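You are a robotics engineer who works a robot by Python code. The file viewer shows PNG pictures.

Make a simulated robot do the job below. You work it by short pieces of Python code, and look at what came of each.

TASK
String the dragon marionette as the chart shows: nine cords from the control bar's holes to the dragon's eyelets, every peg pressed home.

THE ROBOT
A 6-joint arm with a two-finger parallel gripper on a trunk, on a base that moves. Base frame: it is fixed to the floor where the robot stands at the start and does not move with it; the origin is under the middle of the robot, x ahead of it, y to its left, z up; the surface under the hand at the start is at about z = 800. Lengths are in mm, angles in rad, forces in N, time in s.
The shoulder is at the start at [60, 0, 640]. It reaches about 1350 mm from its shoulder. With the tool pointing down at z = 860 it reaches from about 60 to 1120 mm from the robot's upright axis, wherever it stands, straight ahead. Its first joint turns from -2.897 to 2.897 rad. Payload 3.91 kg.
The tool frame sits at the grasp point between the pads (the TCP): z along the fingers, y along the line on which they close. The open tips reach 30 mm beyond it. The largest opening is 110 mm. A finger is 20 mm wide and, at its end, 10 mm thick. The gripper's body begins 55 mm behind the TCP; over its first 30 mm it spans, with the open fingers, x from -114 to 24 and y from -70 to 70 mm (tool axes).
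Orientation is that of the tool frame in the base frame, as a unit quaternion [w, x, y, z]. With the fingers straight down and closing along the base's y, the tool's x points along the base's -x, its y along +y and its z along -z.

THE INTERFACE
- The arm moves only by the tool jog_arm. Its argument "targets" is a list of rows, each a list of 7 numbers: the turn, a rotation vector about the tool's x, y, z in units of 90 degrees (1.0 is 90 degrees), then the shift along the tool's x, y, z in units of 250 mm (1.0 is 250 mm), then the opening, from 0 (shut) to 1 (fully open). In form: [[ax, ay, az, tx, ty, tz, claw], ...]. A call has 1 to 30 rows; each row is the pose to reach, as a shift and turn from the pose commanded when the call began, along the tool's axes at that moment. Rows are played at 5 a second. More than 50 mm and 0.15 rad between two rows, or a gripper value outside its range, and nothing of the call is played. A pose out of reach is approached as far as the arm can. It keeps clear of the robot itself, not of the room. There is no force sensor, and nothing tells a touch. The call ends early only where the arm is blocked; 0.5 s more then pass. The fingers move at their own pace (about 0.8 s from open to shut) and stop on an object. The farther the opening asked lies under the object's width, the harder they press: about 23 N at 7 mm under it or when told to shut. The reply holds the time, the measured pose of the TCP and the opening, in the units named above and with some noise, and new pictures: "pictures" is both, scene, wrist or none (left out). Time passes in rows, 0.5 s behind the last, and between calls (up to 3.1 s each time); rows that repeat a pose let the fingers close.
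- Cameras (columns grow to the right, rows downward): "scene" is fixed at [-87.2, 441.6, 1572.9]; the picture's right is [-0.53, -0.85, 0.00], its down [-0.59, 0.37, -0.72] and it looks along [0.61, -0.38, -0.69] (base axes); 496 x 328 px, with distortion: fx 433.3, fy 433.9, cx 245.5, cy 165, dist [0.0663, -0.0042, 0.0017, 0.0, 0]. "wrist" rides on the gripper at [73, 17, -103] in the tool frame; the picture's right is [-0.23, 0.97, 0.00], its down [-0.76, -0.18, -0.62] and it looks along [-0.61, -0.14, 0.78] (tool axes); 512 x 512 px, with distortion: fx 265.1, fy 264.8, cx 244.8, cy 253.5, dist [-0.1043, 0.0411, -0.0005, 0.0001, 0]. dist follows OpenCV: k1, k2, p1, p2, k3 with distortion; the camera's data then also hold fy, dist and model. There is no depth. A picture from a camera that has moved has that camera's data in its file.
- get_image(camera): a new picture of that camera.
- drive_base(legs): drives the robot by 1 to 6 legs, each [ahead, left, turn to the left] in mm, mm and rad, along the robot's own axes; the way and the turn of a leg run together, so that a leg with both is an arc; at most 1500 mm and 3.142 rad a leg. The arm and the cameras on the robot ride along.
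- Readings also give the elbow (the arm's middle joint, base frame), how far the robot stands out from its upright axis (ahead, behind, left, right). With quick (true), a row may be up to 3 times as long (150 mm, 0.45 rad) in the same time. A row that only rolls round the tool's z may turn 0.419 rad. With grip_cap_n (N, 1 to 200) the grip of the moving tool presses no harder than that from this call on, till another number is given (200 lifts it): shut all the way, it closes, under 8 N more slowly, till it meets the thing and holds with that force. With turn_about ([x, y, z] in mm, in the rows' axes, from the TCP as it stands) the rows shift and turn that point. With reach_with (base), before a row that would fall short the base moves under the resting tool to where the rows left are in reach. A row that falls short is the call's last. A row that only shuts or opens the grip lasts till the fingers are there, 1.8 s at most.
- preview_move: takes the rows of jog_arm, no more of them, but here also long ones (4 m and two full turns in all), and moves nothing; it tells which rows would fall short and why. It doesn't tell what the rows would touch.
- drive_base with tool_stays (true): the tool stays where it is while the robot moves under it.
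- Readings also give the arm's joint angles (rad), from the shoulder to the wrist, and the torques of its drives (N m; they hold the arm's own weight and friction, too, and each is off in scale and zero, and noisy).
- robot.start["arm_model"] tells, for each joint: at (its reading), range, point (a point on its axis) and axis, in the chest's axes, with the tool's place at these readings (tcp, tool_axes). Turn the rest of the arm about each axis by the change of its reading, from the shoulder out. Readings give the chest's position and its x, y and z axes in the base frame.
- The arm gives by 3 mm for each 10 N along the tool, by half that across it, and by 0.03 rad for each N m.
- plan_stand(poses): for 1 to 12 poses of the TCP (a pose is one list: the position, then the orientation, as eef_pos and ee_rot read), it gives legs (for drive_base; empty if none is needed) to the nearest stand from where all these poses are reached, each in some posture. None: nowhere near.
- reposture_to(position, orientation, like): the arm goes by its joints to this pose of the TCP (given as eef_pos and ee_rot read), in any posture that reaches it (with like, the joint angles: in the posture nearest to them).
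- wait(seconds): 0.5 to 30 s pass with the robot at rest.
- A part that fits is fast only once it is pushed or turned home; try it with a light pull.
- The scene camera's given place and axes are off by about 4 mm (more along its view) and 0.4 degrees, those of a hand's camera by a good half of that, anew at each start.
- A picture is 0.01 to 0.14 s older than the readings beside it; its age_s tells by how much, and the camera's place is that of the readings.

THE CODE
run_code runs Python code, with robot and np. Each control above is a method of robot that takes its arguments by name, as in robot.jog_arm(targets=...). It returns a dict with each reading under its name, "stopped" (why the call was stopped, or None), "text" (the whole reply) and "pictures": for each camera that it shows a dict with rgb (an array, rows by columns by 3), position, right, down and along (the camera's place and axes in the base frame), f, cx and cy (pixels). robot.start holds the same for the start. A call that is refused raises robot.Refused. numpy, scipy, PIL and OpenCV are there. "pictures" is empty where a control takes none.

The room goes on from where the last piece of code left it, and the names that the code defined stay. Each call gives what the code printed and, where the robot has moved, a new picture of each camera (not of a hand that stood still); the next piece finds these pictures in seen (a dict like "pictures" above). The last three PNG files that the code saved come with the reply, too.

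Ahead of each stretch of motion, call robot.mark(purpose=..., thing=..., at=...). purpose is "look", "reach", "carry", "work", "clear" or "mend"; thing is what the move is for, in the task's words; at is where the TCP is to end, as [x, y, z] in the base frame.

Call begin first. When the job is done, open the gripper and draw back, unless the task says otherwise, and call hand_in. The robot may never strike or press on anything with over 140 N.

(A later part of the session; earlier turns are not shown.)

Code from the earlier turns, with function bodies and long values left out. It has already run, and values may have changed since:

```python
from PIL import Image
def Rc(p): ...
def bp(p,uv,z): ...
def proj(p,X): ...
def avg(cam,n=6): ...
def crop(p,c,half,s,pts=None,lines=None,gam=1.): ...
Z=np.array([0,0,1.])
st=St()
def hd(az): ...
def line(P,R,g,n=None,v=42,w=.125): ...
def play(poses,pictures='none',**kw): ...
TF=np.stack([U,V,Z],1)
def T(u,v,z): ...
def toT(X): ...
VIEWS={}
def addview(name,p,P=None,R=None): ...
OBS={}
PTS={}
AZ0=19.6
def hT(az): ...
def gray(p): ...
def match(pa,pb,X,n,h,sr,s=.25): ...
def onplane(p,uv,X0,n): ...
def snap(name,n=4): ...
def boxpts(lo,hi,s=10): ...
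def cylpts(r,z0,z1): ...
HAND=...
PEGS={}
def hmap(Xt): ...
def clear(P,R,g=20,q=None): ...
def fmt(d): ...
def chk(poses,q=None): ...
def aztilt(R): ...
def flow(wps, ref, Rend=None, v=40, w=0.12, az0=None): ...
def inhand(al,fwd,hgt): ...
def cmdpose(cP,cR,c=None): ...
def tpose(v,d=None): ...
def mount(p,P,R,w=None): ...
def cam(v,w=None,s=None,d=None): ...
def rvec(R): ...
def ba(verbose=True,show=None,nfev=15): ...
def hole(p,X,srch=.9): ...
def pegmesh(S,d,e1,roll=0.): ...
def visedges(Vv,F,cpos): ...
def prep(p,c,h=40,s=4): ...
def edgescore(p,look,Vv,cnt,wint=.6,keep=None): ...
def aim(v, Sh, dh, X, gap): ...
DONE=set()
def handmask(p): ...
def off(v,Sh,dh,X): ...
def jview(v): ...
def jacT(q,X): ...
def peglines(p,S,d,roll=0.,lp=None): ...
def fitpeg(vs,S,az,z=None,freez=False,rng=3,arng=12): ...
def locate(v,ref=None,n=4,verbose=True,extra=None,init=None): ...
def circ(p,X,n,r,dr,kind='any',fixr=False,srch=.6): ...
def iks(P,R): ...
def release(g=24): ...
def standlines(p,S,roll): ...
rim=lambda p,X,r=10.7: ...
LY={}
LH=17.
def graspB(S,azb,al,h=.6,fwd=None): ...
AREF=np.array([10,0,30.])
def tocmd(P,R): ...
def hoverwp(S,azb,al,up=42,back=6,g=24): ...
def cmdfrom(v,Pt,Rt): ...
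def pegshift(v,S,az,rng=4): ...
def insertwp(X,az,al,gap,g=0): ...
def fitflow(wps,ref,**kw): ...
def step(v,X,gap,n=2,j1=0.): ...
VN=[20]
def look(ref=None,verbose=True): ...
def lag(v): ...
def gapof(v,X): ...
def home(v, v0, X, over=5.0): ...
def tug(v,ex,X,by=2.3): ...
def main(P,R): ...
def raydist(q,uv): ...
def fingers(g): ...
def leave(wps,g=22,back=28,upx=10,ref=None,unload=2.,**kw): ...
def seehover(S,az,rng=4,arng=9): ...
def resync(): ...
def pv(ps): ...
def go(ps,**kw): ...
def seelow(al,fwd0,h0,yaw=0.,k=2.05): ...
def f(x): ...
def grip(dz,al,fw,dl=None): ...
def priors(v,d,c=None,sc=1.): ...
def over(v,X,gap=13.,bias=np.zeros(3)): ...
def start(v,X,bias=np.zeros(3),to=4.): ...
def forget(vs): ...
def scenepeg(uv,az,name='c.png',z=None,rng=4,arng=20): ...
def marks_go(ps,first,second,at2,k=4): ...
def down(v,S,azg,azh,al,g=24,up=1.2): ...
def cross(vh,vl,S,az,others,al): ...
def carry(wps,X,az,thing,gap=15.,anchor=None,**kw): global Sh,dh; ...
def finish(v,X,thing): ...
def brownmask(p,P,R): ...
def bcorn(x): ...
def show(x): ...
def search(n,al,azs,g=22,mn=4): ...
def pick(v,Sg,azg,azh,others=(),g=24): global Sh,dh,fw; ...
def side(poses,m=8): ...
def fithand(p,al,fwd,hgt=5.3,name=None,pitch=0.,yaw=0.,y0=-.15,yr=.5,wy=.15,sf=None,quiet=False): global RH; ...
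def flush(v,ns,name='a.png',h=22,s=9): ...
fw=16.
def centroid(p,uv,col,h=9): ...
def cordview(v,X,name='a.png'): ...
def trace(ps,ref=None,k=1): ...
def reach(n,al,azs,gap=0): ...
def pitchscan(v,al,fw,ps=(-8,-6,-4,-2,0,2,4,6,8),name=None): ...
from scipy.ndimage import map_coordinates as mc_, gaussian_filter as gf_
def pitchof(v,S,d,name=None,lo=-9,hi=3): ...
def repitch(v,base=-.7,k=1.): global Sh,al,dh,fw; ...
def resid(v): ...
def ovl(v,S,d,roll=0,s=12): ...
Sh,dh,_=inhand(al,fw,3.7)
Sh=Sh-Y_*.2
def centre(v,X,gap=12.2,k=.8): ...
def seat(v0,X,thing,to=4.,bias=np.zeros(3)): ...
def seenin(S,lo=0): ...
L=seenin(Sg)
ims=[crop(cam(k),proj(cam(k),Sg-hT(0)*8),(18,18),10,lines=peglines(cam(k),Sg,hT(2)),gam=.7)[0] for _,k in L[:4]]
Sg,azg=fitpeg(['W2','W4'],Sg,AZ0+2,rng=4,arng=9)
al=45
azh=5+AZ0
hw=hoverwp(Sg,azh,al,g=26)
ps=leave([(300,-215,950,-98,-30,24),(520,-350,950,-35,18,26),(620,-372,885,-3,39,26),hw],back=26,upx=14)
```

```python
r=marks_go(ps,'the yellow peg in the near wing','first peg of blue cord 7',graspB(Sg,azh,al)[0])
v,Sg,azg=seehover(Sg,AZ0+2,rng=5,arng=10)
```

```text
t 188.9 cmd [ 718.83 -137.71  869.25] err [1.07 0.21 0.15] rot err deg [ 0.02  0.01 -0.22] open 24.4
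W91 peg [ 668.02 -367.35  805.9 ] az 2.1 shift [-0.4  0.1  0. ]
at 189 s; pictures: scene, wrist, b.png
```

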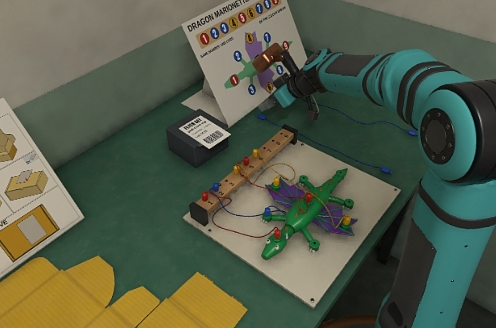

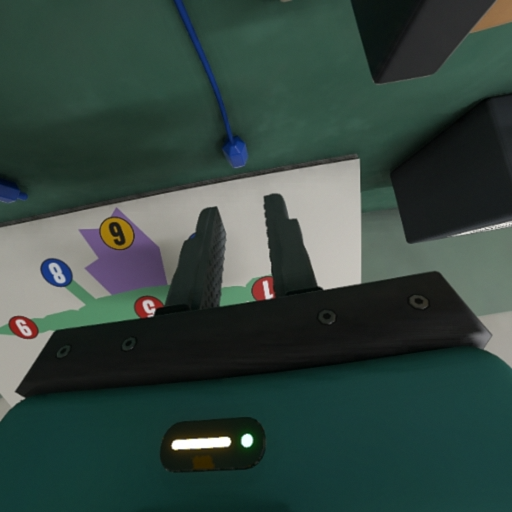

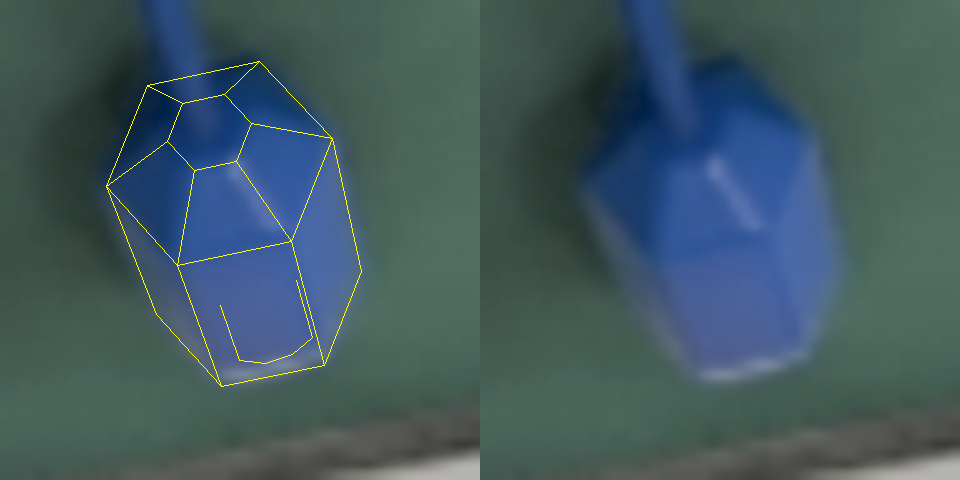

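```python
c=cam(v);print('cap foot',toT(bp(c,np.array([375,82.]),807)),toT(bp(c,np.array([434,73.]),807)),'cam',toT(c['position']))
P,R=graspB(Sg,azh,al);Xt=toT(P+HAND['cam']@R.T);print('cam box',Xt.min(0),Xt.max(0));print(fmt(side([(P,R,24/110)],5)))
```

```text
cap foot [ 615.41 -297.81  807.  ] [ 616.4  -269.85  807.  ] cam [ 505.9  -363.44  888.96]
cam box [ 485.89 -376.96  834.17] [ 516.16 -347.85  864.73]
body 11 box 89 brown 114 cam 31 flange 42 stalk 56
at 189 s; pictures: none, as the robot has not moved
```

```python
ok=pick(v,Sg,azg,azh);print(ok,st.last['opening'],Sh,dh,fw)
if ok: pitchof('W%d'%(VN[0]-1),Sh,dh,name='a.png')
```

```text
n 4 q [ 0.35  0.06  2.08  0.99  0.64 -1.5 ] margin 0.49 upperarm 126 maxdq 0.03 | body 20 box 90 brown 115 cam 35 flange 43 stalk 57 fing 1 arm 104
t 190.1 cmd [ 723.89 -134.32  829.77] err [0.31 0.32 1.33] rot err deg [0.17 0.09 0.23] open 24.4
in hand: height 3.29 y -1.84 fwd 16.5 roll -0 size 6.91; score 4.89
hand higher than planned by 1.74; fwd est 19.3; mid y -1.21
t 190.8 cmd [ 725.13 -133.75  827.52] err [0.37 0.35 1.78] rot err deg [0.13 0.23 0.21] open 12.7
in hand: height 4.94 y -0.00 fwd 16.5 roll 2 size 6.74; score 4.81
True 12.7 [-5.19 -0.   38.2 ] [-0.71  0.    0.71] 16.54213562373095
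W93 pitch -5.2 [ 4. 13. 27. 40. 43. 32. 15.  9. 12.  8.  3.  8. 10.]
at 191 s; pictures: scene, wrist, c.png, b.png, a.png
```

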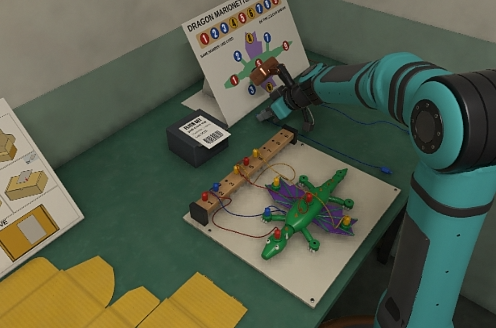

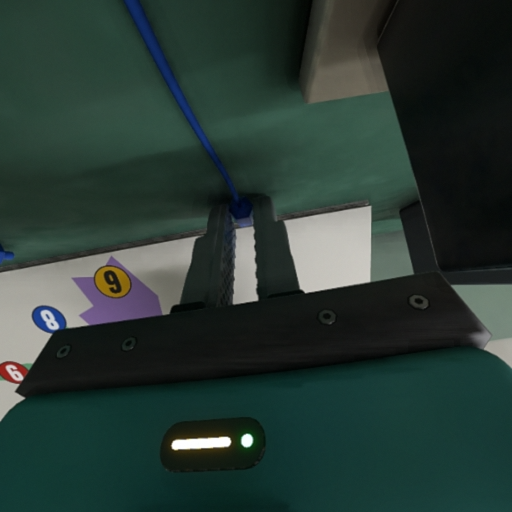

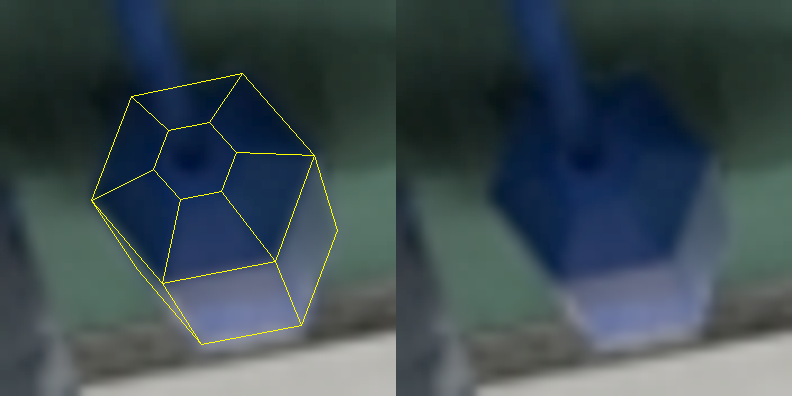

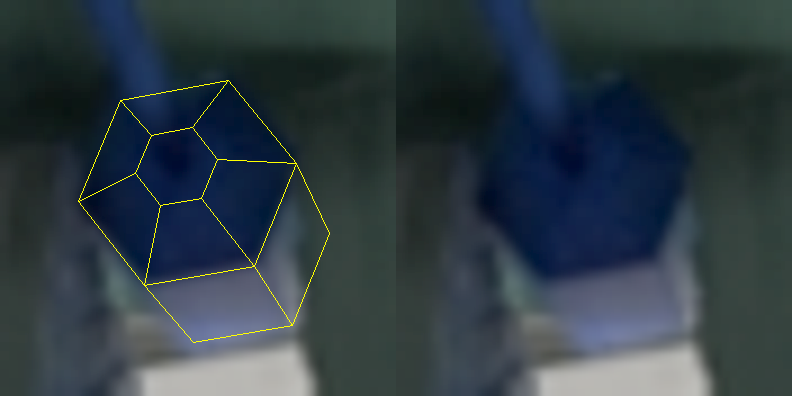

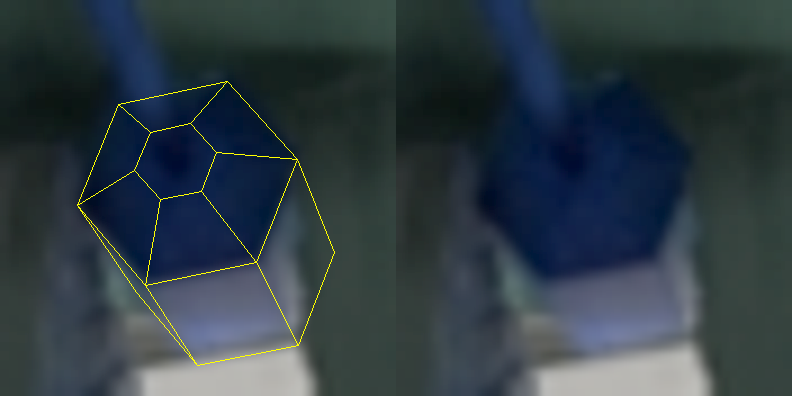

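```python
X=PTS['H7'];A_=LY['b1n'][0]-hd(LY['b1n'][1])*17
wps=[(650,-367,860,3,39,0),(560,-345,975,-18,8,0),(525,-262,965,-42,-22,0),(539,-229,900,-54,-40,0)]
ps=fitflow(wps+[insertwp(X,-56,al,15)],Sh);print(fmt(side(ps)));print([round(np.linalg.norm(P+R@(Sh-dh*20)-A_)) for P,R,g in ps])
v=carry(wps,X,-56,'blue cord 7, to bar hole 7');pitchof(v,Sh,dh);resid(v)
```

```text
body 27 box 94 brown 12 cam 49 flange 52 stalk 74
[358, 351, 341, 332, 327, 323, 321, 317, 313, 312, 312, 314, 318, 321, 321, 318, 313, 310]
n 18 q [0.2  0.19 1.8  0.32 1.88 0.42] margin 0.12 upperarm 103 maxdq 0.23 | body 27 box 101 brown 39 cam 52 flange 59 stalk 74 fing 15 arm 121
t 195.0 cmd [603.75 -43.84 891.98] err [ 1.55 -0.16  1.52] rot err deg [ 0.3  -0.02 -0.06] open 12.8
W94 E7 E9 rms 0.06 true-cmd [-0.37  0.61 -0.12] [ 0.2  -0.04 -0.06]
in hand: height 4.88 y -0.01 fwd 16.5 roll -0 size 6.88; score 5.75
tip-hole: along hand -0.79, across 0.42; shoulder gap 14.91; lean 0.29 deg
W94 pitch -4.5 [ 3.  5. 11. 17. 20. 20. 17. 14. 10.  6.  4.  2.  1.]
{'E7': [-0.07, -0.05], 'E9': [0.07, 0.03]}
at 195 s; pictures: scene, wrist, b.png, a.png
```

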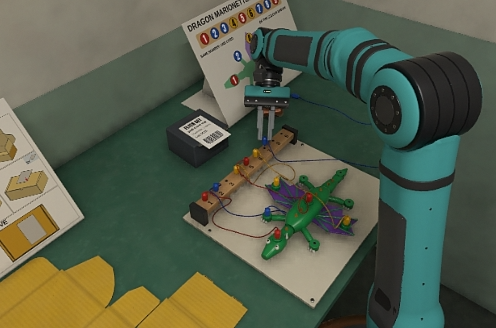

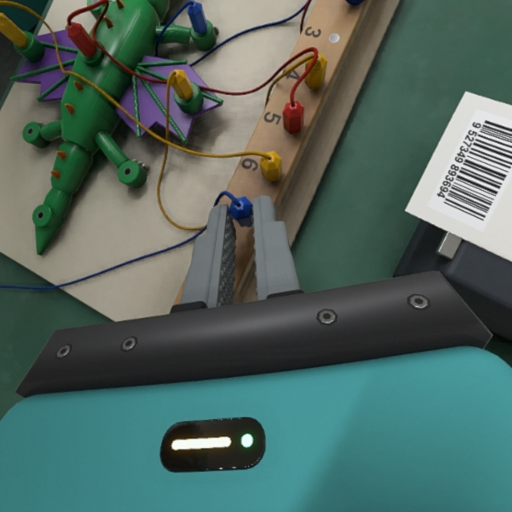

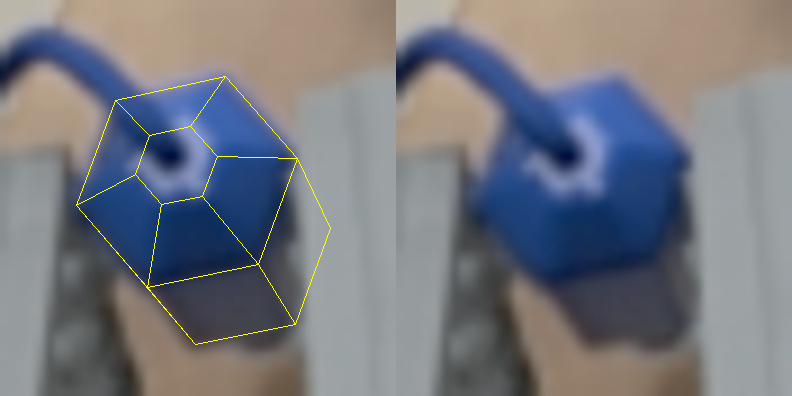

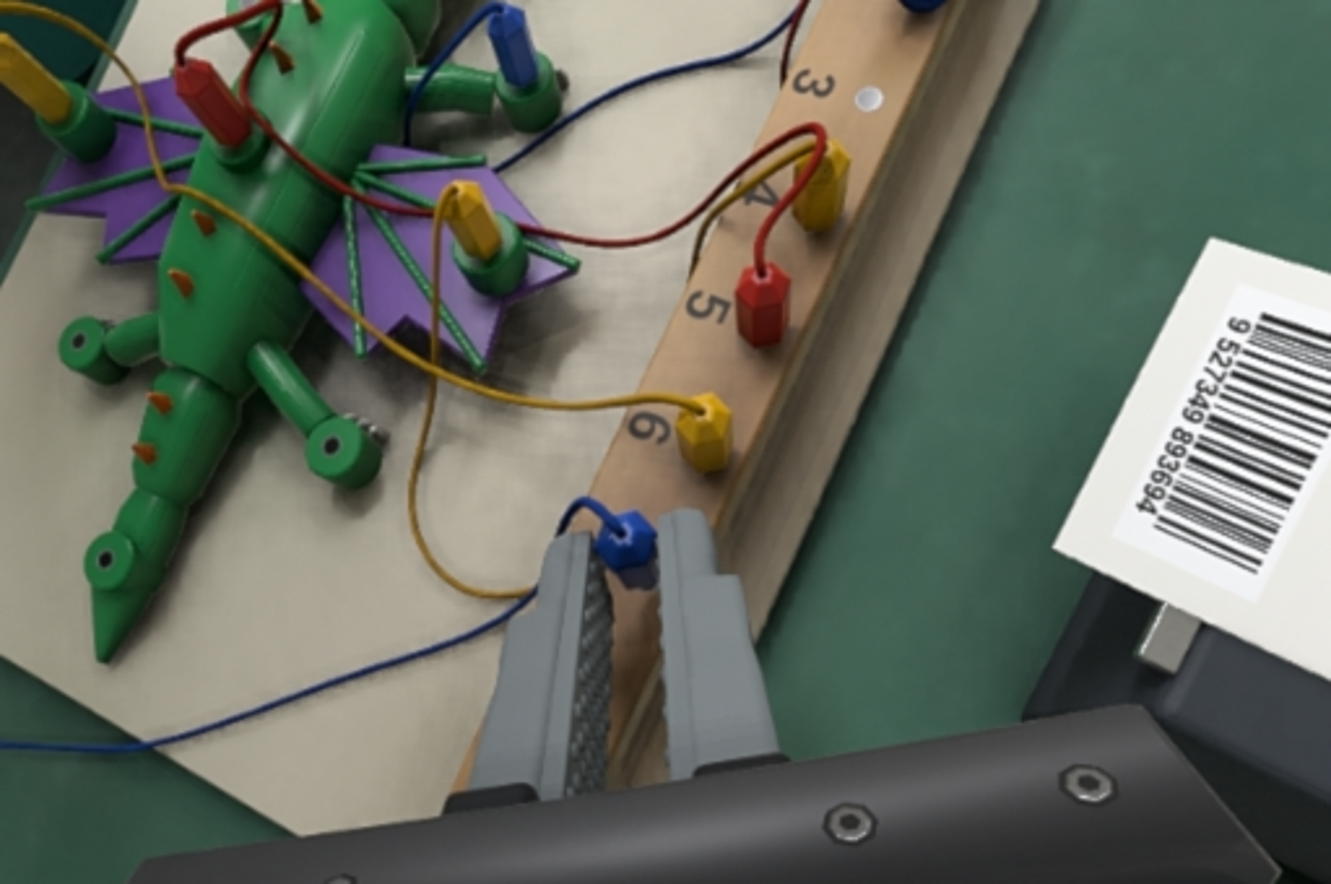

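```python
ZB=PTS['H5'][2]
def digit(c,X0,half=9.,s=5,ret=False):
    g=np.arange(-half,half+1e-6,1/s);U,V_=np.meshgrid(g,g,indexing='ij');Xt=toT(X0)
    Pw=np.stack([Xt[0]+U*1.0,Xt[1]+V_*1.0,np.full_like(U,ZB)],-1).reshape(-1,3)@TF.T
    uv=proj(c,Pw)
    if uv.min()<2 or uv.max()>509: return None
    I=np.stack([mc_(c['rgb'][:,:,k].astype(float),[uv[:,1],uv[:,0]],order=1) for k in range(3)],-1).reshape(*U.shape,3)
    L=I.mean(2);A=np.c_[np.ones(U.size),U.ravel(),V_.ravel()];w=L.ravel()>np.percentile(L,40)
    for _ in range(2):
        bg=(A@np.linalg.lstsq(A[w],L.ravel()[w],rcond=None)[0]);w=L.ravel()>bg*.92
    D=np.clip(1-L/bg.reshape(U.shape)-.1,0,None)*((np.abs(U)<8.3)&(np.abs(V_)<7))
    ch=I/I.sum(2,keepdims=True);col=np.abs(ch-np.median(ch.reshape(-1,3),0)).max(2).max()
    X=T(Xt[0]+(D*U).sum()/D.sum(),Xt[1]+(D*V_).sum()/D.sum(),ZB)
    return (X,D.sum()/s/s,col,I,D) if ret else (X,D.sum()/s/s,col)
c=cam('W68');print([toT(bp(c,np.array(p)/2.6,ZB)) for p in[(220,657),(153,375),(118,237),(80,98)]])
rows=[]
for n in range(3,10):
    X0=PTS['H%d'%n]-hT(0)*15;L=[k for d,k in seenin(X0,20) if sum(o[0]==k for o in OBS)>=3];res=[];row=[]
    for k in L:
        r_=digit(cam(k),X0,ret=True)
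        if r_ is None: continue
        res.append((k,toT(r_[0])[:2],round(r_[1],1),round(r_[2],2)))
        if len(row)<14: row.append(r_[3][::-1,::-1])
    print(n,[(a,np.round(b,1).tolist(),float(c_),float(d)) for a,b,c_,d in res])
    rows.append(np.hstack(row+[np.zeros((91,91,3))]*(14-len(row))))
Image.fromarray(np.vstack(rows).astype(np.uint8)).save('a.png')
```

```text
[array([525.82, -76.32, 848.05]), array([ 525.17, -149.55,  848.05]), array([ 525.45, -186.67,  848.05]), array([ 525.26, -222.97,  848.05])]
3 [('W61', [526.1, -76.8], 21.3, 0.05), ('W60', [526.2, -76.8], 21.2, 0.05), ('W69', [526.2, -76.8], 22.4, 0.09), ('W68', [526.2, -76.8], 22.5, 0.08), ('W43', [526.3, -76.8], 15.5, 0.04), ('W42', [526.3, -76.8], 15.2, 0.03), ('W35', [526.3, -76.8], 22.5, 0.09), ('W34', [526.3, -76.8], 21.4, 0.07), ('W78', [526.4, -76.8], 14.5, 0.03), ('W77', [526.3, -76.8], 14.6, 0.03), ('W27', [526.1, -76.8], 20.2, 0.09), ('W26', [526.1, -76.8], 20.8, 0.11)]
4 [('W43', [528.3, -113.1], 34.3, 0.27), ('W42', [528.5, -112.9], 36.4, 0.27), ('W78', [527.9, -113.3], 42.5, 0.42), ('W61', [527.0, -114.3], 35.5, 0.29), ('W69', [526.7, -113.5], 33.8, 0.24), ('W68', [526.7, -113.4], 34.9, 0.27), ('W60', [526.7, -114.4], 35.6, 0.27), ('W77', [528.2, -113.2], 46.4, 0.46), ('W35', [526.2, -113.7], 22.5, 0.13), ('W34', [526.4, -113.7], 22.7, 0.14), ('W52', [525.5, -112.4], 38.6, 0.27), ('W51', [525.4, -112.5], 38.3, 0.27), ('W27', [526.3, -113.9], 20.7, 0.14), ('W26', [526.3, -113.8], 21.1, 0.12)]
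5 [('W78', [529.5, -148.8], 26.1, 0.31), ('W77', [529.6, -148.9], 27.6, 0.4), ('W69', [526.4, -150.0], 26.2, 0.22), ('W68', [526.3, -150.0], 25.0, 0.21), ('W61', [526.8, -150.3], 26.7, 0.33), ('W60', [526.9, -150.5], 26.1, 0.35), ('W52', [526.4, -150.1], 26.0, 0.22), ('W51', [526.1, -150.1], 25.4, 0.26), ('W35', [525.9, -150.0], 23.0, 0.16), ('W34', [526.0, -150.0], 22.3, 0.17), ('W26', [526.0, -150.0], 19.6, 0.08)]
6 [('W69', [525.4, -186.9], 25.8, 0.07), ('W68', [525.4, -186.8], 25.1, 0.09), ('W61', [525.5, -186.8], 24.2, 0.08), ('W60', [525.5, -186.9], 23.9, 0.09), ('W35', [525.4, -186.8], 22.1, 0.07), ('W34', [525.4, -186.8], 22.0, 0.08)]
7 [('W69', [526.7, -224.2], 17.1, 0.08), ('W68', [526.8, -224.2], 17.6, 0.09), ('W61', [526.8, -224.0], 15.1, 0.08), ('W60', [526.8, -224.2], 14.6, 0.08)]
8 []
9 []
at 195 s; pictures: a.png
```

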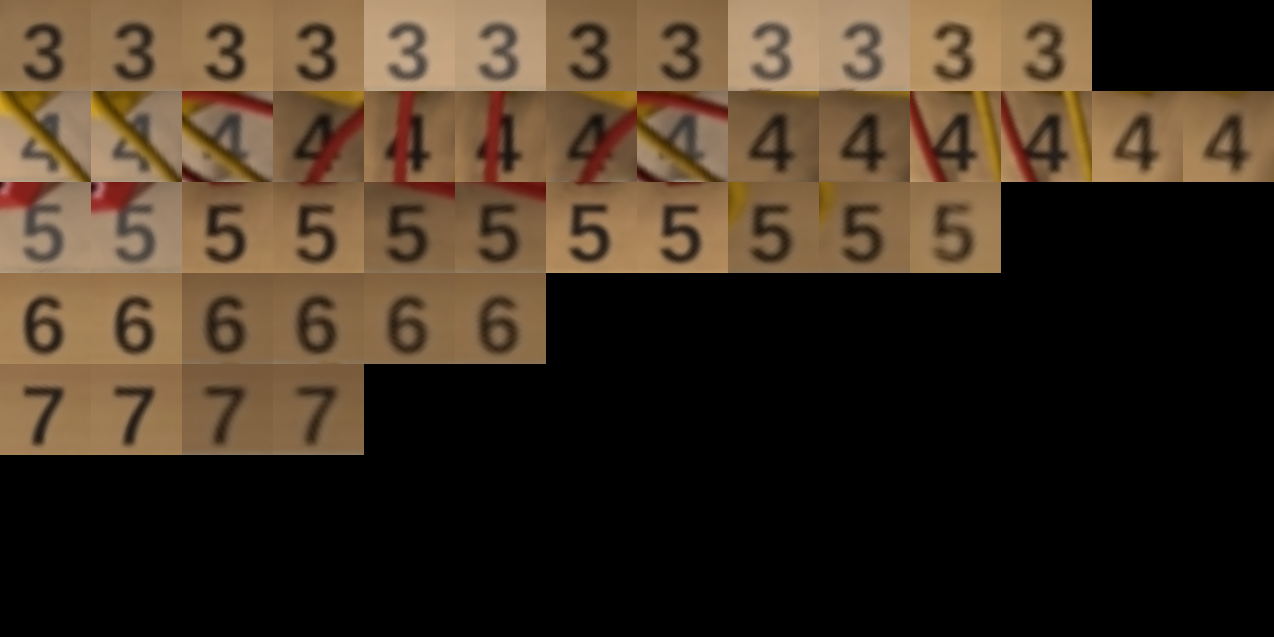

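```python
import cv2
from scipy.ndimage import binary_dilation
def patch(c,X0,hu,hv,s=5):
    U,V_=np.meshgrid(np.arange(-hu*s,hu*s+1)/s,np.arange(-hv*s,hv*s+1)/s,indexing='ij');Xt=toT(X0)
    uv=proj(c,np.stack([Xt[0]+U,Xt[1]+V_,np.full_like(U,X0[2])],-1).reshape(-1,3)@TF.T)
    if uv.min()<2 or uv.max()>509: return None,None
    return np.stack([mc_(c['rgb'][:,:,k].astype(float),[uv[:,1],uv[:,0]],order=3) for k in range(3)],-1).reshape(*U.shape,3),uv
TPL={}
def addtpl(n,view,X0=None):
    X0=PTS['H%d'%n]-hT(0)*16.3 if X0 is None else X0;I,_=patch(cam(view),X0,7,5);TPL['D%d'%n]=I.mean(2);PTS['D%d'%n]=X0
def finddigit(c,nme,m=None,r=2):
    I,uv=patch(c,PTS[nme],7+r,5+r)
    if I is None: return None
    Tm=TPL[nme];L=I.mean(2);ch=(I+8)/(I+8).sum(2,keepdims=True);med=np.median(ch.reshape(-1,3),0)
    sat=(I.max(2)-I.min(2));bad=(np.abs(ch-med).max(2)>.11)&(sat>28)
    if m is not None: bad|=(m[uv[:,1].astype(int),uv[:,0].astype(int)]>0).reshape(L.shape)
    good=~binary_dilation(bad,iterations=5);n=2*r*5+1;Sc=np.zeros((n,n));h,w=Tm.shape
    for i in range(n):
        for j in range(n):
            g=good[i:i+h,j:j+w]
            if g.mean()<.55: continue
            a=L[i:i+h,j:j+w][g];b=Tm[g];a=a-a.mean();b=b-b.mean();Sc[i,j]=a@b/np.sqrt((a@a)*(b@b)+1e-9)
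    i,j=np.unravel_index(Sc.argmax(),Sc.shape)
    if Sc[i,j]<.88 or min(i,j)<1 or max(i,j)>n-2: return None
    pi=lambda a,b,c_:.5*(a-c_)/(a-2*b+c_)
    du=(i+pi(*Sc[i-1:i+2,j])-r*5)/5;dv=(j+pi(*Sc[i,j-1:j+2])-r*5)/5
    return proj(c,PTS[nme]+hT(0)*du+hT(90)*dv),Sc[i,j],du,dv
for n,k in[(3,'W68'),(5,'W68'),(6,'W68'),(7,'W68')]: addtpl(n,k)
print([ (n,seenin(PTS['H%d'%n]-hT(0)*16)) for n in (8,9)])
for k in('W61','W77','W35',v):
    print(k,{n:np.round(r_[1:],2).tolist() for n in TPL for r_ in[finddigit(cam(k),n,handmask(VIEWS[k]))] if r_})
def look(ref=None,verbose=True):
    v='W%d'%VN[0];VN[0]+=1;relook(v,verbose);return v
def relook(v,verbose=True):
    locate(v,verbose=False);c=cam(v);m=handmask(VIEWS[v]);ex={}
    for n in TPL:
        Xc=(PTS[n]-c['position'])@Rc(c)
        if Xc[2]<30 or np.hypot(*Xc[:2])/Xc[2]>1.4 or (c['position'][2]-PTS[n][2])/np.linalg.norm(Xc)<.4: continue
        r_=finddigit(c,n,m)
        if r_: ex[n]=r_[0]
    if ex or verbose: locate(v,verbose=verbose,extra=ex)
relook(v);resid(v);off(v,Sh,dh,X)
```

```text
[(8, [(227, 'W13'), (228, 'W12'), (229, 'W11'), (230, 'W10'), (233, 'W9'), (235, 'W8'), (236, 'W7'), (242, 'W22'), (243, 'W21'), (246, 'W20'), (252, 'W18'), (252, 'W19'), (261, 'W6'), (391, 'W1'), (470, 'W0')]), (9, [(257, 'W9'), (259, 'W8'), (260, 'W7'), (271, 'W22'), (272, 'W21'), (275, 'W20'), (280, 'W18'), (280, 'W19'), (285, 'W6'), (383, 'W1'), (487, 'W0')])]
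W61 {'D3': [0.99, -0.01, 0.01], 'D5': [0.99, 0.02, 0.0], 'D6': [0.99, 0.06, 0.04], 'D7': [0.99, -0.0, 0.11]}
W77 {'D3': [0.99, 0.1, -0.01], 'D5': [0.99, 0.03, -0.2]}
W35 {'D3': [0.99, 0.08, 0.02], 'D5': [0.98, 0.0, -0.0], 'D6': [0.99, 0.01, 0.03]}
W94 {'D3': [0.99, 0.13, 0.31], 'D5': [0.99, 0.09, 0.04], 'D6': [0.95, 0.09, -0.11]}
W94 E7 D3 D5 D6 rms 0.04 true-cmd [-0.56  0.76 -0.34] [ 0.12 -0.03 -0.03]
{'E7': [-0.03, 0.01], 'D3': [-0.05, 0.04], 'D5': [0.01, 0.0], 'D6': [0.05, -0.08]}
tip-hole: along hand -1.01, across 0.37; shoulder gap 14.68; lean 0.21 deg
at 195 s; pictures: none, as the robot has not moved
```

```python
v0=v;n1=VN[0];v,ok=seat(v,X,'blue peg of cord 7 into bar hole 7');print(ok);forget(['W%d'%i for i in range(n1,VN[0])]) if ok else None
```

```text
step [  0.59  -0.9  -10.68] dq [  1.12   7.22  11.18  -2.52 -17.16  -7.04]
t 196.2 cmd [604.34 -44.73 881.3 ] err [-0.24  1.53  2.8 ] rot err deg [ 0.48  0.19 -0.11] open 12.8
W95 E7 E9 E8 D3 D5 D6 rms 0.03 true-cmd [-0.78  0.51  0.61] [ 0.34  0.11 -0.04]
tip-hole: along hand -0.20, across -0.25; shoulder gap 5.04; lean 0.45 deg
extra lag 1.04 [0.57, -30.32, -0.34, -16.77, -0.35, 0.47, -0.25]
in hand: height 4.98 y -0.05 fwd 16.5 roll -0 size 6.88; score 5.81
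t 197.2 cmd [604.34 -44.73 871.5 ] err [ 1.76 -0.17  6.  ] rot err deg [0.58 0.38 0.02] open 12.8
W96 E7 E9 H3 E8 D5 D6 rms 0.09 true-cmd [-0.17  0.38  3.75] [0.38 0.37 0.01]
tip-hole: along hand 0.18, across -0.08; shoulder gap -1.52; lean 0.61 deg
pressed: extra lag 4.28 [0.85, -26.03, -1.15, -15.55, -0.7, -1.39, -0.26]
in hand: height 4.97 y -0.07 fwd 16.5 roll -1 size 6.93; score 5.49
t 198.2 cmd [604.34 -44.73 878.38] err [-0.34  0.43 -0.88] rot err deg [ 0.25 -0.16 -0.04] open 12.8
W97 E7 E9 E8 D5 D6 rms 0.05 true-cmd [-0.39  0.38 -2.03] [ 0.15 -0.15 -0.07]
pull: hand rose 0.87 of 2.6 [1.39, -35.47, -1.01, -21.64, 0.21, 2.02, -0.16]
True
at 198 s; pictures: scene, wrist, b.png
```

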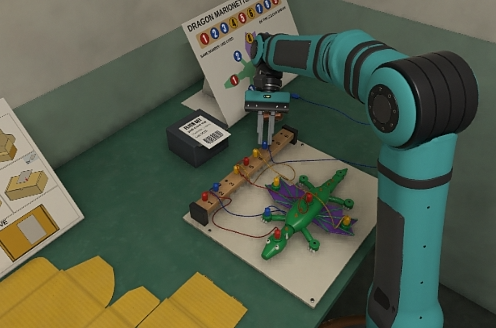

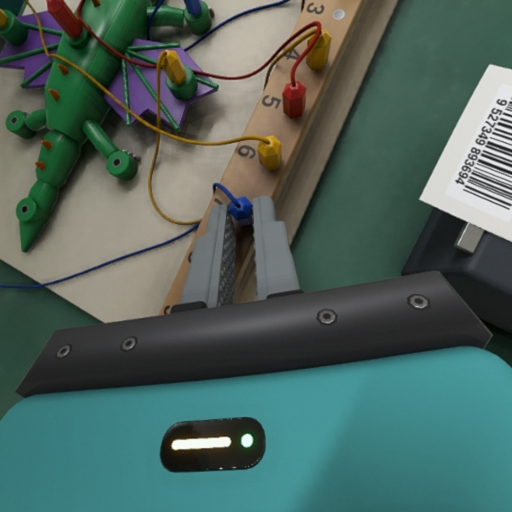

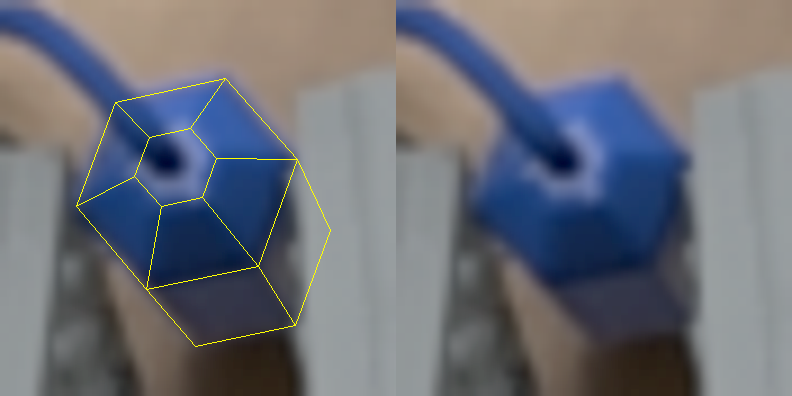

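```python
DONE.add('H3')
for k in('W96','W97'):
    relook(k);off(k,Sh,dh,X);resid(k)
DONE.discard('H3');forget(['W96','W97'])
for k in('W94','W95','W96','W97'): fithand(VIEWS[k],al,fw,sf=.7)
addview('Sx',avg('scene',12));cs=cam('Sx')
Image.fromarray(crop(cs,proj(cs,X+Z*10),(24,16),25,lines=standlines(cs,X,0)+standlines(cs,PTS['H6'],0),gam=.7)[0]).save('a.png')
```

```text
W96 E7 E9 E8 D5 D6 rms 0.04 true-cmd [-0.18  0.38  3.72] [0.42 0.39 0.03]
tip-hole: along hand 0.14, across -0.08; shoulder gap -1.53; lean 0.66 deg
{'E7': [-0.0, 0.04], 'E9': [0.07, 0.02], 'E8': [-0.05, -0.06], 'D5': [-0.02, 0.03], 'D6': [0.0, -0.05]}
W97 E7 E9 E8 D5 D6 rms 0.05 true-cmd [-0.39  0.38 -2.03] [ 0.15 -0.15 -0.07]
tip-hole: along hand 0.41, across -0.10; shoulder gap -0.65; lean 0.28 deg
{'E7': [-0.03, 0.05], 'E9': [0.02, 0.06], 'E8': [0.01, -0.09], 'D5': [-0.01, 0.06], 'D6': [0.02, -0.08]}
in hand: height 4.88 y -0.01 fwd 16.5 roll -0 size 6.88; score 5.75
in hand: height 4.98 y -0.05 fwd 16.5 roll -0 size 6.88; score 5.81
in hand: height 4.97 y -0.07 fwd 16.5 roll -1 size 6.93; score 5.49
in hand: height 4.96 y -0.06 fwd 16.5 roll -2 size 6.92; score 5.53
at 198 s; pictures: a.png
```

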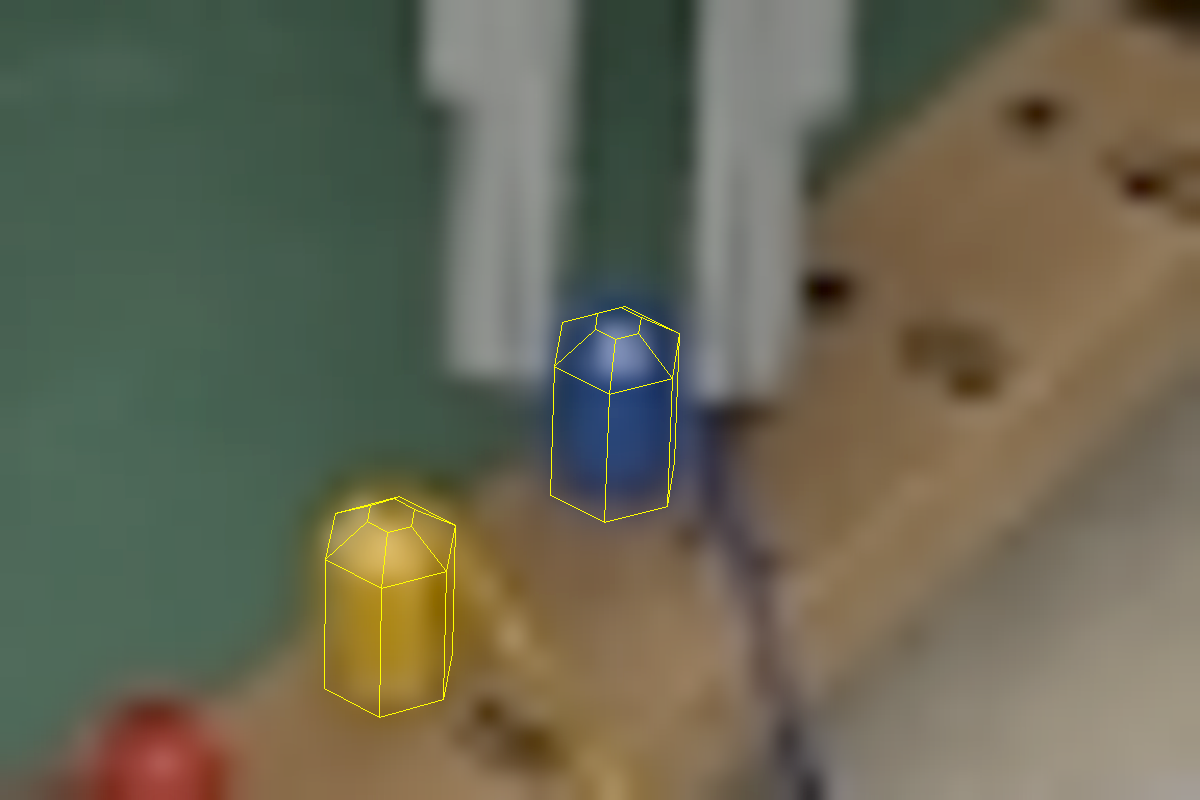

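```python
g0=gapof(v,X);r=play(line(st.P+Z*1.3,st.R,0,n=1));v=look();off(v,Sh,dh,X);print('rose',gapof(v,X)-g0,'lag',(lag(v)-lag('W94'))[2],r['joint torques']);forget([v])
```

```text
t 198.5 cmd [604.34 -44.73 879.68] err [-0.34  0.43 -1.78] rot err deg [ 0.25 -0.16 -0.04] open 12.8
W98 E7 E9 E8 D5 D6 rms 0.04 true-cmd [-0.43  0.41 -3.05] [ 0.15 -0.16 -0.08]
tip-hole: along hand 0.37, across -0.10; shoulder gap -0.37; lean 0.28 deg
rose 0.2756544771773406 lag -2.7526816781191883 [0.85, -36.36, -0.82, -21.95, 0.15, 2.13, -0.14]
at 199 s; pictures: scene, wrist
```

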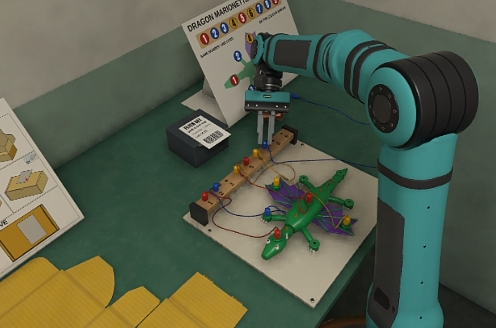

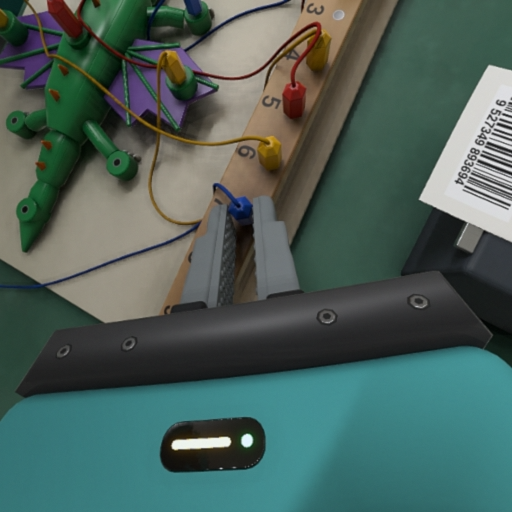

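```python
robot.mark(purpose='work',thing='blue peg of cord 7, pressed home again in bar hole 7',at=(st.P-Z*4).tolist())
for dz in(3.,7.2):
    r=play(line(st.P-Z*dz,st.R,0,n=2));v=look(verbose=False);off(v,Sh,dh,X);ex=(lag(v)-lag('W94'))[2];print('lag',ex,r['joint torques']);forget([v])
```

```text
t 199.1 cmd [604.34 -44.73 876.68] err [ 1.06 -0.57  2.02] rot err deg [ 0.32 -0.14 -0.22] open 12.8
tip-hole: along hand 0.43, across -0.14; shoulder gap 0.72; lean 0.35 deg
lag 1.3369612400275628 [0.77, -32.5, -1.2, -18.98, -0.31, 1.14, -0.24]
t 199.8 cmd [604.34 -44.73 869.48] err [ 1.06 -0.57  6.72] rot err deg [ 0.73  0.49 -0.04] open 12.8
tip-hole: along hand 0.39, across -0.08; shoulder gap -1.56; lean 0.76 deg
lag 6.262228007918225 [1.53, -23.32, -0.9, -12.98, -1.53, -2.18, -0.34]
at 200 s; pictures: scene, wrist
```

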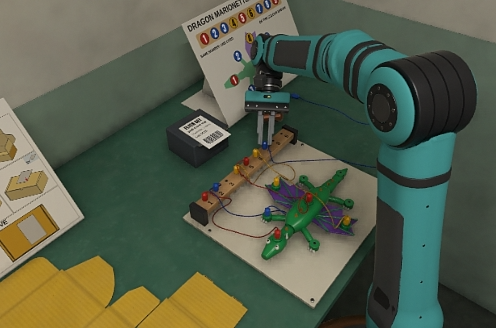

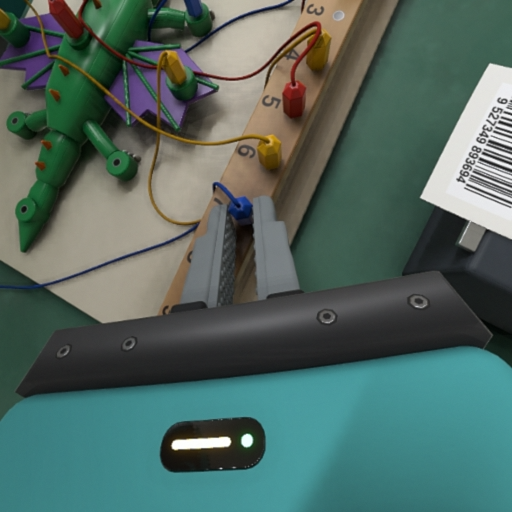

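```python
g0=gapof(v,X);v=tug(v,ex,X,2.6);off(v,Sh,dh,X);print('lag',(lag(v)-lag('W94'))[2]);forget([v])
v=look(verbose=False);off(v,Sh,dh,X);forget([v])
```

```text
t 200.7 cmd [604.34 -44.73 878.34] err [-0.04  0.43 -0.14] rot err deg [ 0.25 -0.16 -0.04] open 12.8
W101 E7 E9 E8 D5 D6 rms 0.05 true-cmd [-0.25  0.22 -2.3 ] [ 0.14 -0.18 -0.1 ]
pull: hand rose 0.59 of 2.6 [1.45, -35.88, -1.07, -21.8, 0.29, 2.04, -0.21]
tip-hole: along hand 0.64, across -0.12; shoulder gap -0.96; lean 0.29 deg
lag -2.005564227112359
tip-hole: along hand 0.64, across -0.12; shoulder gap -0.96; lean 0.29 deg
at 201 s; pictures: scene, wrist
```

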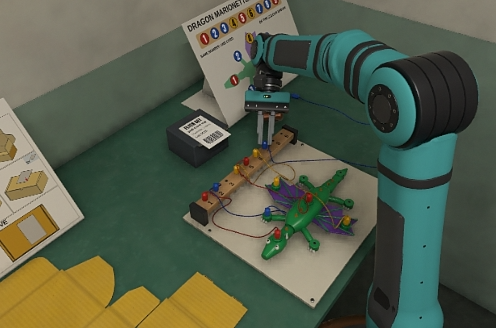

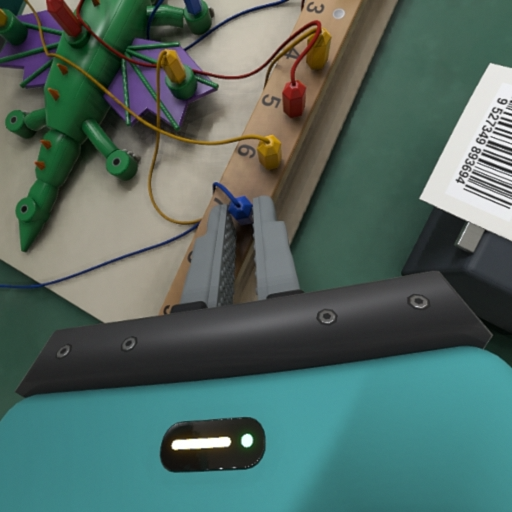

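```python
for i in range(10,VN[0]):
    k='W%d'%i
    if k not in VIEWS or VIEWS[k]['g']>14: continue
    P,R=tpose(k);Cn=toT(P+R@np.array([-10,0,30.]));A=toT(P+R@AREF)
    if 520<A[0]<565 and Cn[2]<ZB+6:
        relook(k,False) if i<70 else None;P,R=tpose(k);Cn=toT(P+R@np.array([-10,0,30.]));forget([k]) if i<70 else None
        cP,cR=cmdpose(VIEWS[k]['cP'],VIEWS[k]['cR'])
        print(k,'v %.0f'%A[1],'tilt %.1f'%aztilt(R)[1],'corner above bar %.2f'%(Cn[2]-ZB),'at u %.1f'%Cn[0],'lag %.1f'%((P+R@AREF)-(cP+cR@AREF))[2])
```

```text
W21 v -118 tilt -40.6 corner above bar 1.71 at u 548.3 lag 3.6
W22 v -118 tilt -40.1 corner above bar 2.01 at u 548.3 lag -2.7
W37 v -8 tilt -44.6 corner above bar 2.04 at u 547.7 lag 6.5
W38 v -8 tilt -43.8 corner above bar 2.16 at u 547.6 lag -1.6
W45 v -148 tilt -44.5 corner above bar 2.72 at u 547.7 lag 7.0
W46 v -148 tilt -44.1 corner above bar 2.92 at u 547.7 lag -1.9
W63 v -42 tilt -42.5 corner above bar 0.64 at u 551.4 lag 4.8
W64 v -43 tilt -41.6 corner above bar 0.90 at u 551.4 lag -2.4
W81 v -184 tilt -45.7 corner above bar 0.39 at u 547.8 lag 4.5
W82 v -184 tilt -45.3 corner above bar 0.56 at u 547.8 lag -2.3
W96 v -221 tilt -45.6 corner above bar 0.75 at u 547.1 lag 4.0
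W97 v -221 tilt -45.0 corner above bar 1.73 at u 547.2 lag -2.0
W98 v -221 tilt -45.0 corner above bar 2.01 at u 547.1 lag -3.1
W99 v -221 tilt -45.1 corner above bar 3.08 at u 547.1 lag 1.0
W100 v -221 tilt -45.7 corner above bar 0.71 at u 547.2 lag 6.0
W101 v -221 tilt -45.0 corner above bar 1.42 at u 547.3 lag -2.3
W102 v -221 tilt -45.0 corner above bar 1.42 at u 547.3 lag -2.3
at 201 s; pictures: none, as the robot has not moved
```

```python
robot.mark(purpose='mend',thing='blue peg of cord 7 in bar hole 7: grip it higher to press it home',at=(st.P+Z*1).tolist())
v=look(verbose=False);off(v,Sh,dh,X);forget([v]);lg=(lag(v)-lag('W94'))[2];print('lag',lg)
Pw,Rw=tpose(v);Sw=Pw+Rw@Sh      # where the shoulder is now, by the old grip estimate
P1=st.P+Z*lg;P2=P1+Z*2.8-hT(-56)*6.
r=go([(P1,st.R,0),(P1,st.R,18/110),(P2,st.R,18/110),(P2,st.R,0.)])
v=look();forget([v]);P,R=tpose(v);rel=R.T@(Sw-P)-AREF;_,d0,n0=inhand(al,0,0);print('expected fwd %.1f height %.1f'%(rel@d0,rel@n0))
fw=float(rel@d0);Sh,dh,im=fithand(VIEWS[v],al,fw,hgt=float(rel@n0),name='b.png');off(v,Sh,dh,X);vr=v
```

```text
tip-hole: along hand 0.63, across -0.12; shoulder gap -0.97; lean 0.29 deg
lag -2.0150507141094067
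t 201.9 cmd [599.51 -41.17 879.13] err [ 1.99 -2.53  0.07] rot err deg [ 0.1  -0.33 -0.27] open 12.8
W104 E7 E9 E8 D5 D6 rms 0.04 true-cmd [ 1.15 -1.55 -1.44] [-0.05 -0.51 -0.2 ]
expected fwd 18.1 height 8.5
in hand: height 7.22 y -0.43 fwd 18.1 roll 16 size 6.88; score 4.48
tip-hole: along hand -0.57, across -1.06; shoulder gap -0.98; lean 0.50 deg
at 202 s; pictures: scene, wrist, b.png
```

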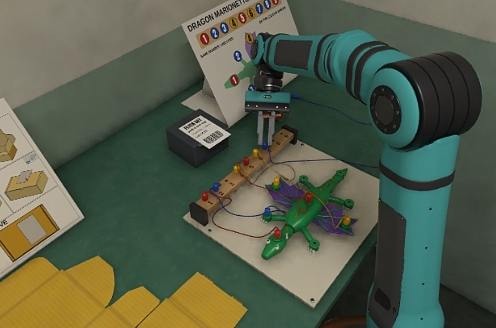

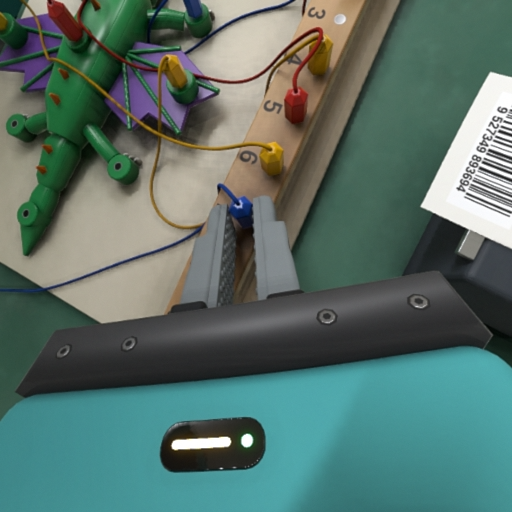

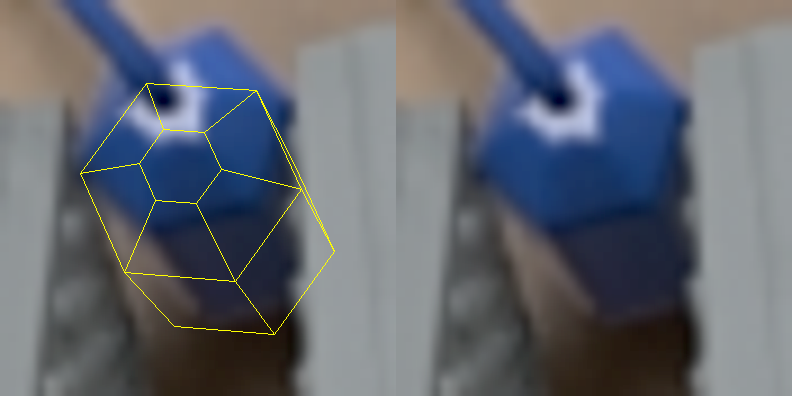

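```python
for k in ('W102','W103','W104'):
    P,R=tpose(k);S_,d_,im=fithand(VIEWS[k],al,16.5 if k!='W104' else 18.1,hgt=5.3,name='b.png');rear=P+R@(S_-d_*LH);A=P+R@AREF
    print(k,'rear-hole along %.2f across %.2f z %.2f'%((rear-X)@hT(-56),(rear-X)@hT(34),(rear-X)[2]),'AREF along %.2f across %.2f z %.2f'%((A-X)@hT(-56),(A-X)@hT(34),(A-X)[2]));pitchof(k,S_,d_,lo=-14)
addview('Sx',avg('scene',12));cs=cam('Sx')
Image.fromarray(crop(cs,proj(cs,X+Z*10),(24,16),25,lines=standlines(cs,X,0)+standlines(cs,PTS['H6'],0),gam=.7)[0]).save('a.png')
Image.fromarray(np.hstack([crop(cam(k),(240,212),(26,26),12,lines=standlines(cam(k),X,0),gam=.6)[0] for k in ('W103','W104')])).save('c.png')
```

```text
in hand: height 4.71 y -0.17 fwd 16.5 roll -0 size 6.94; score 5.44
W102 rear-hole along 0.47 across -0.41 z 16.08 AREF along -4.24 across -0.23 z 15.58
W102 pitch 1.0 [ 1.  1.  1.  1.  1.  1.  1.  1.  1.  1.  1.  1.  3.  7. 12. 14. 11.  7.]
in hand: height 4.71 y -0.17 fwd 16.5 roll -0 size 6.95; score 5.50
W103 rear-hole along 0.46 across -0.42 z 16.07 AREF along -4.25 across -0.23 z 15.57
W103 pitch 1.0 [ 1.  1.  1.  1.  1.  1.  1.  0.  1.  1.  1.  1.  3.  8. 13. 15. 12.  7.]
in hand: height 4.23 y -0.21 fwd 18.1 roll 0 size 6.80; score 5.03
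W104 rear-hole along -3.74 across -0.99 z 15.98 AREF along -7.97 across -0.77 z 17.05
W104 pitch -9.0 [1. 1. 2. 4. 6. 7. 6. 4. 3. 3. 2. 1. 1. 1. 0. 0. 0. 0.]
at 202 s; pictures: b.png, a.png, c.png
```

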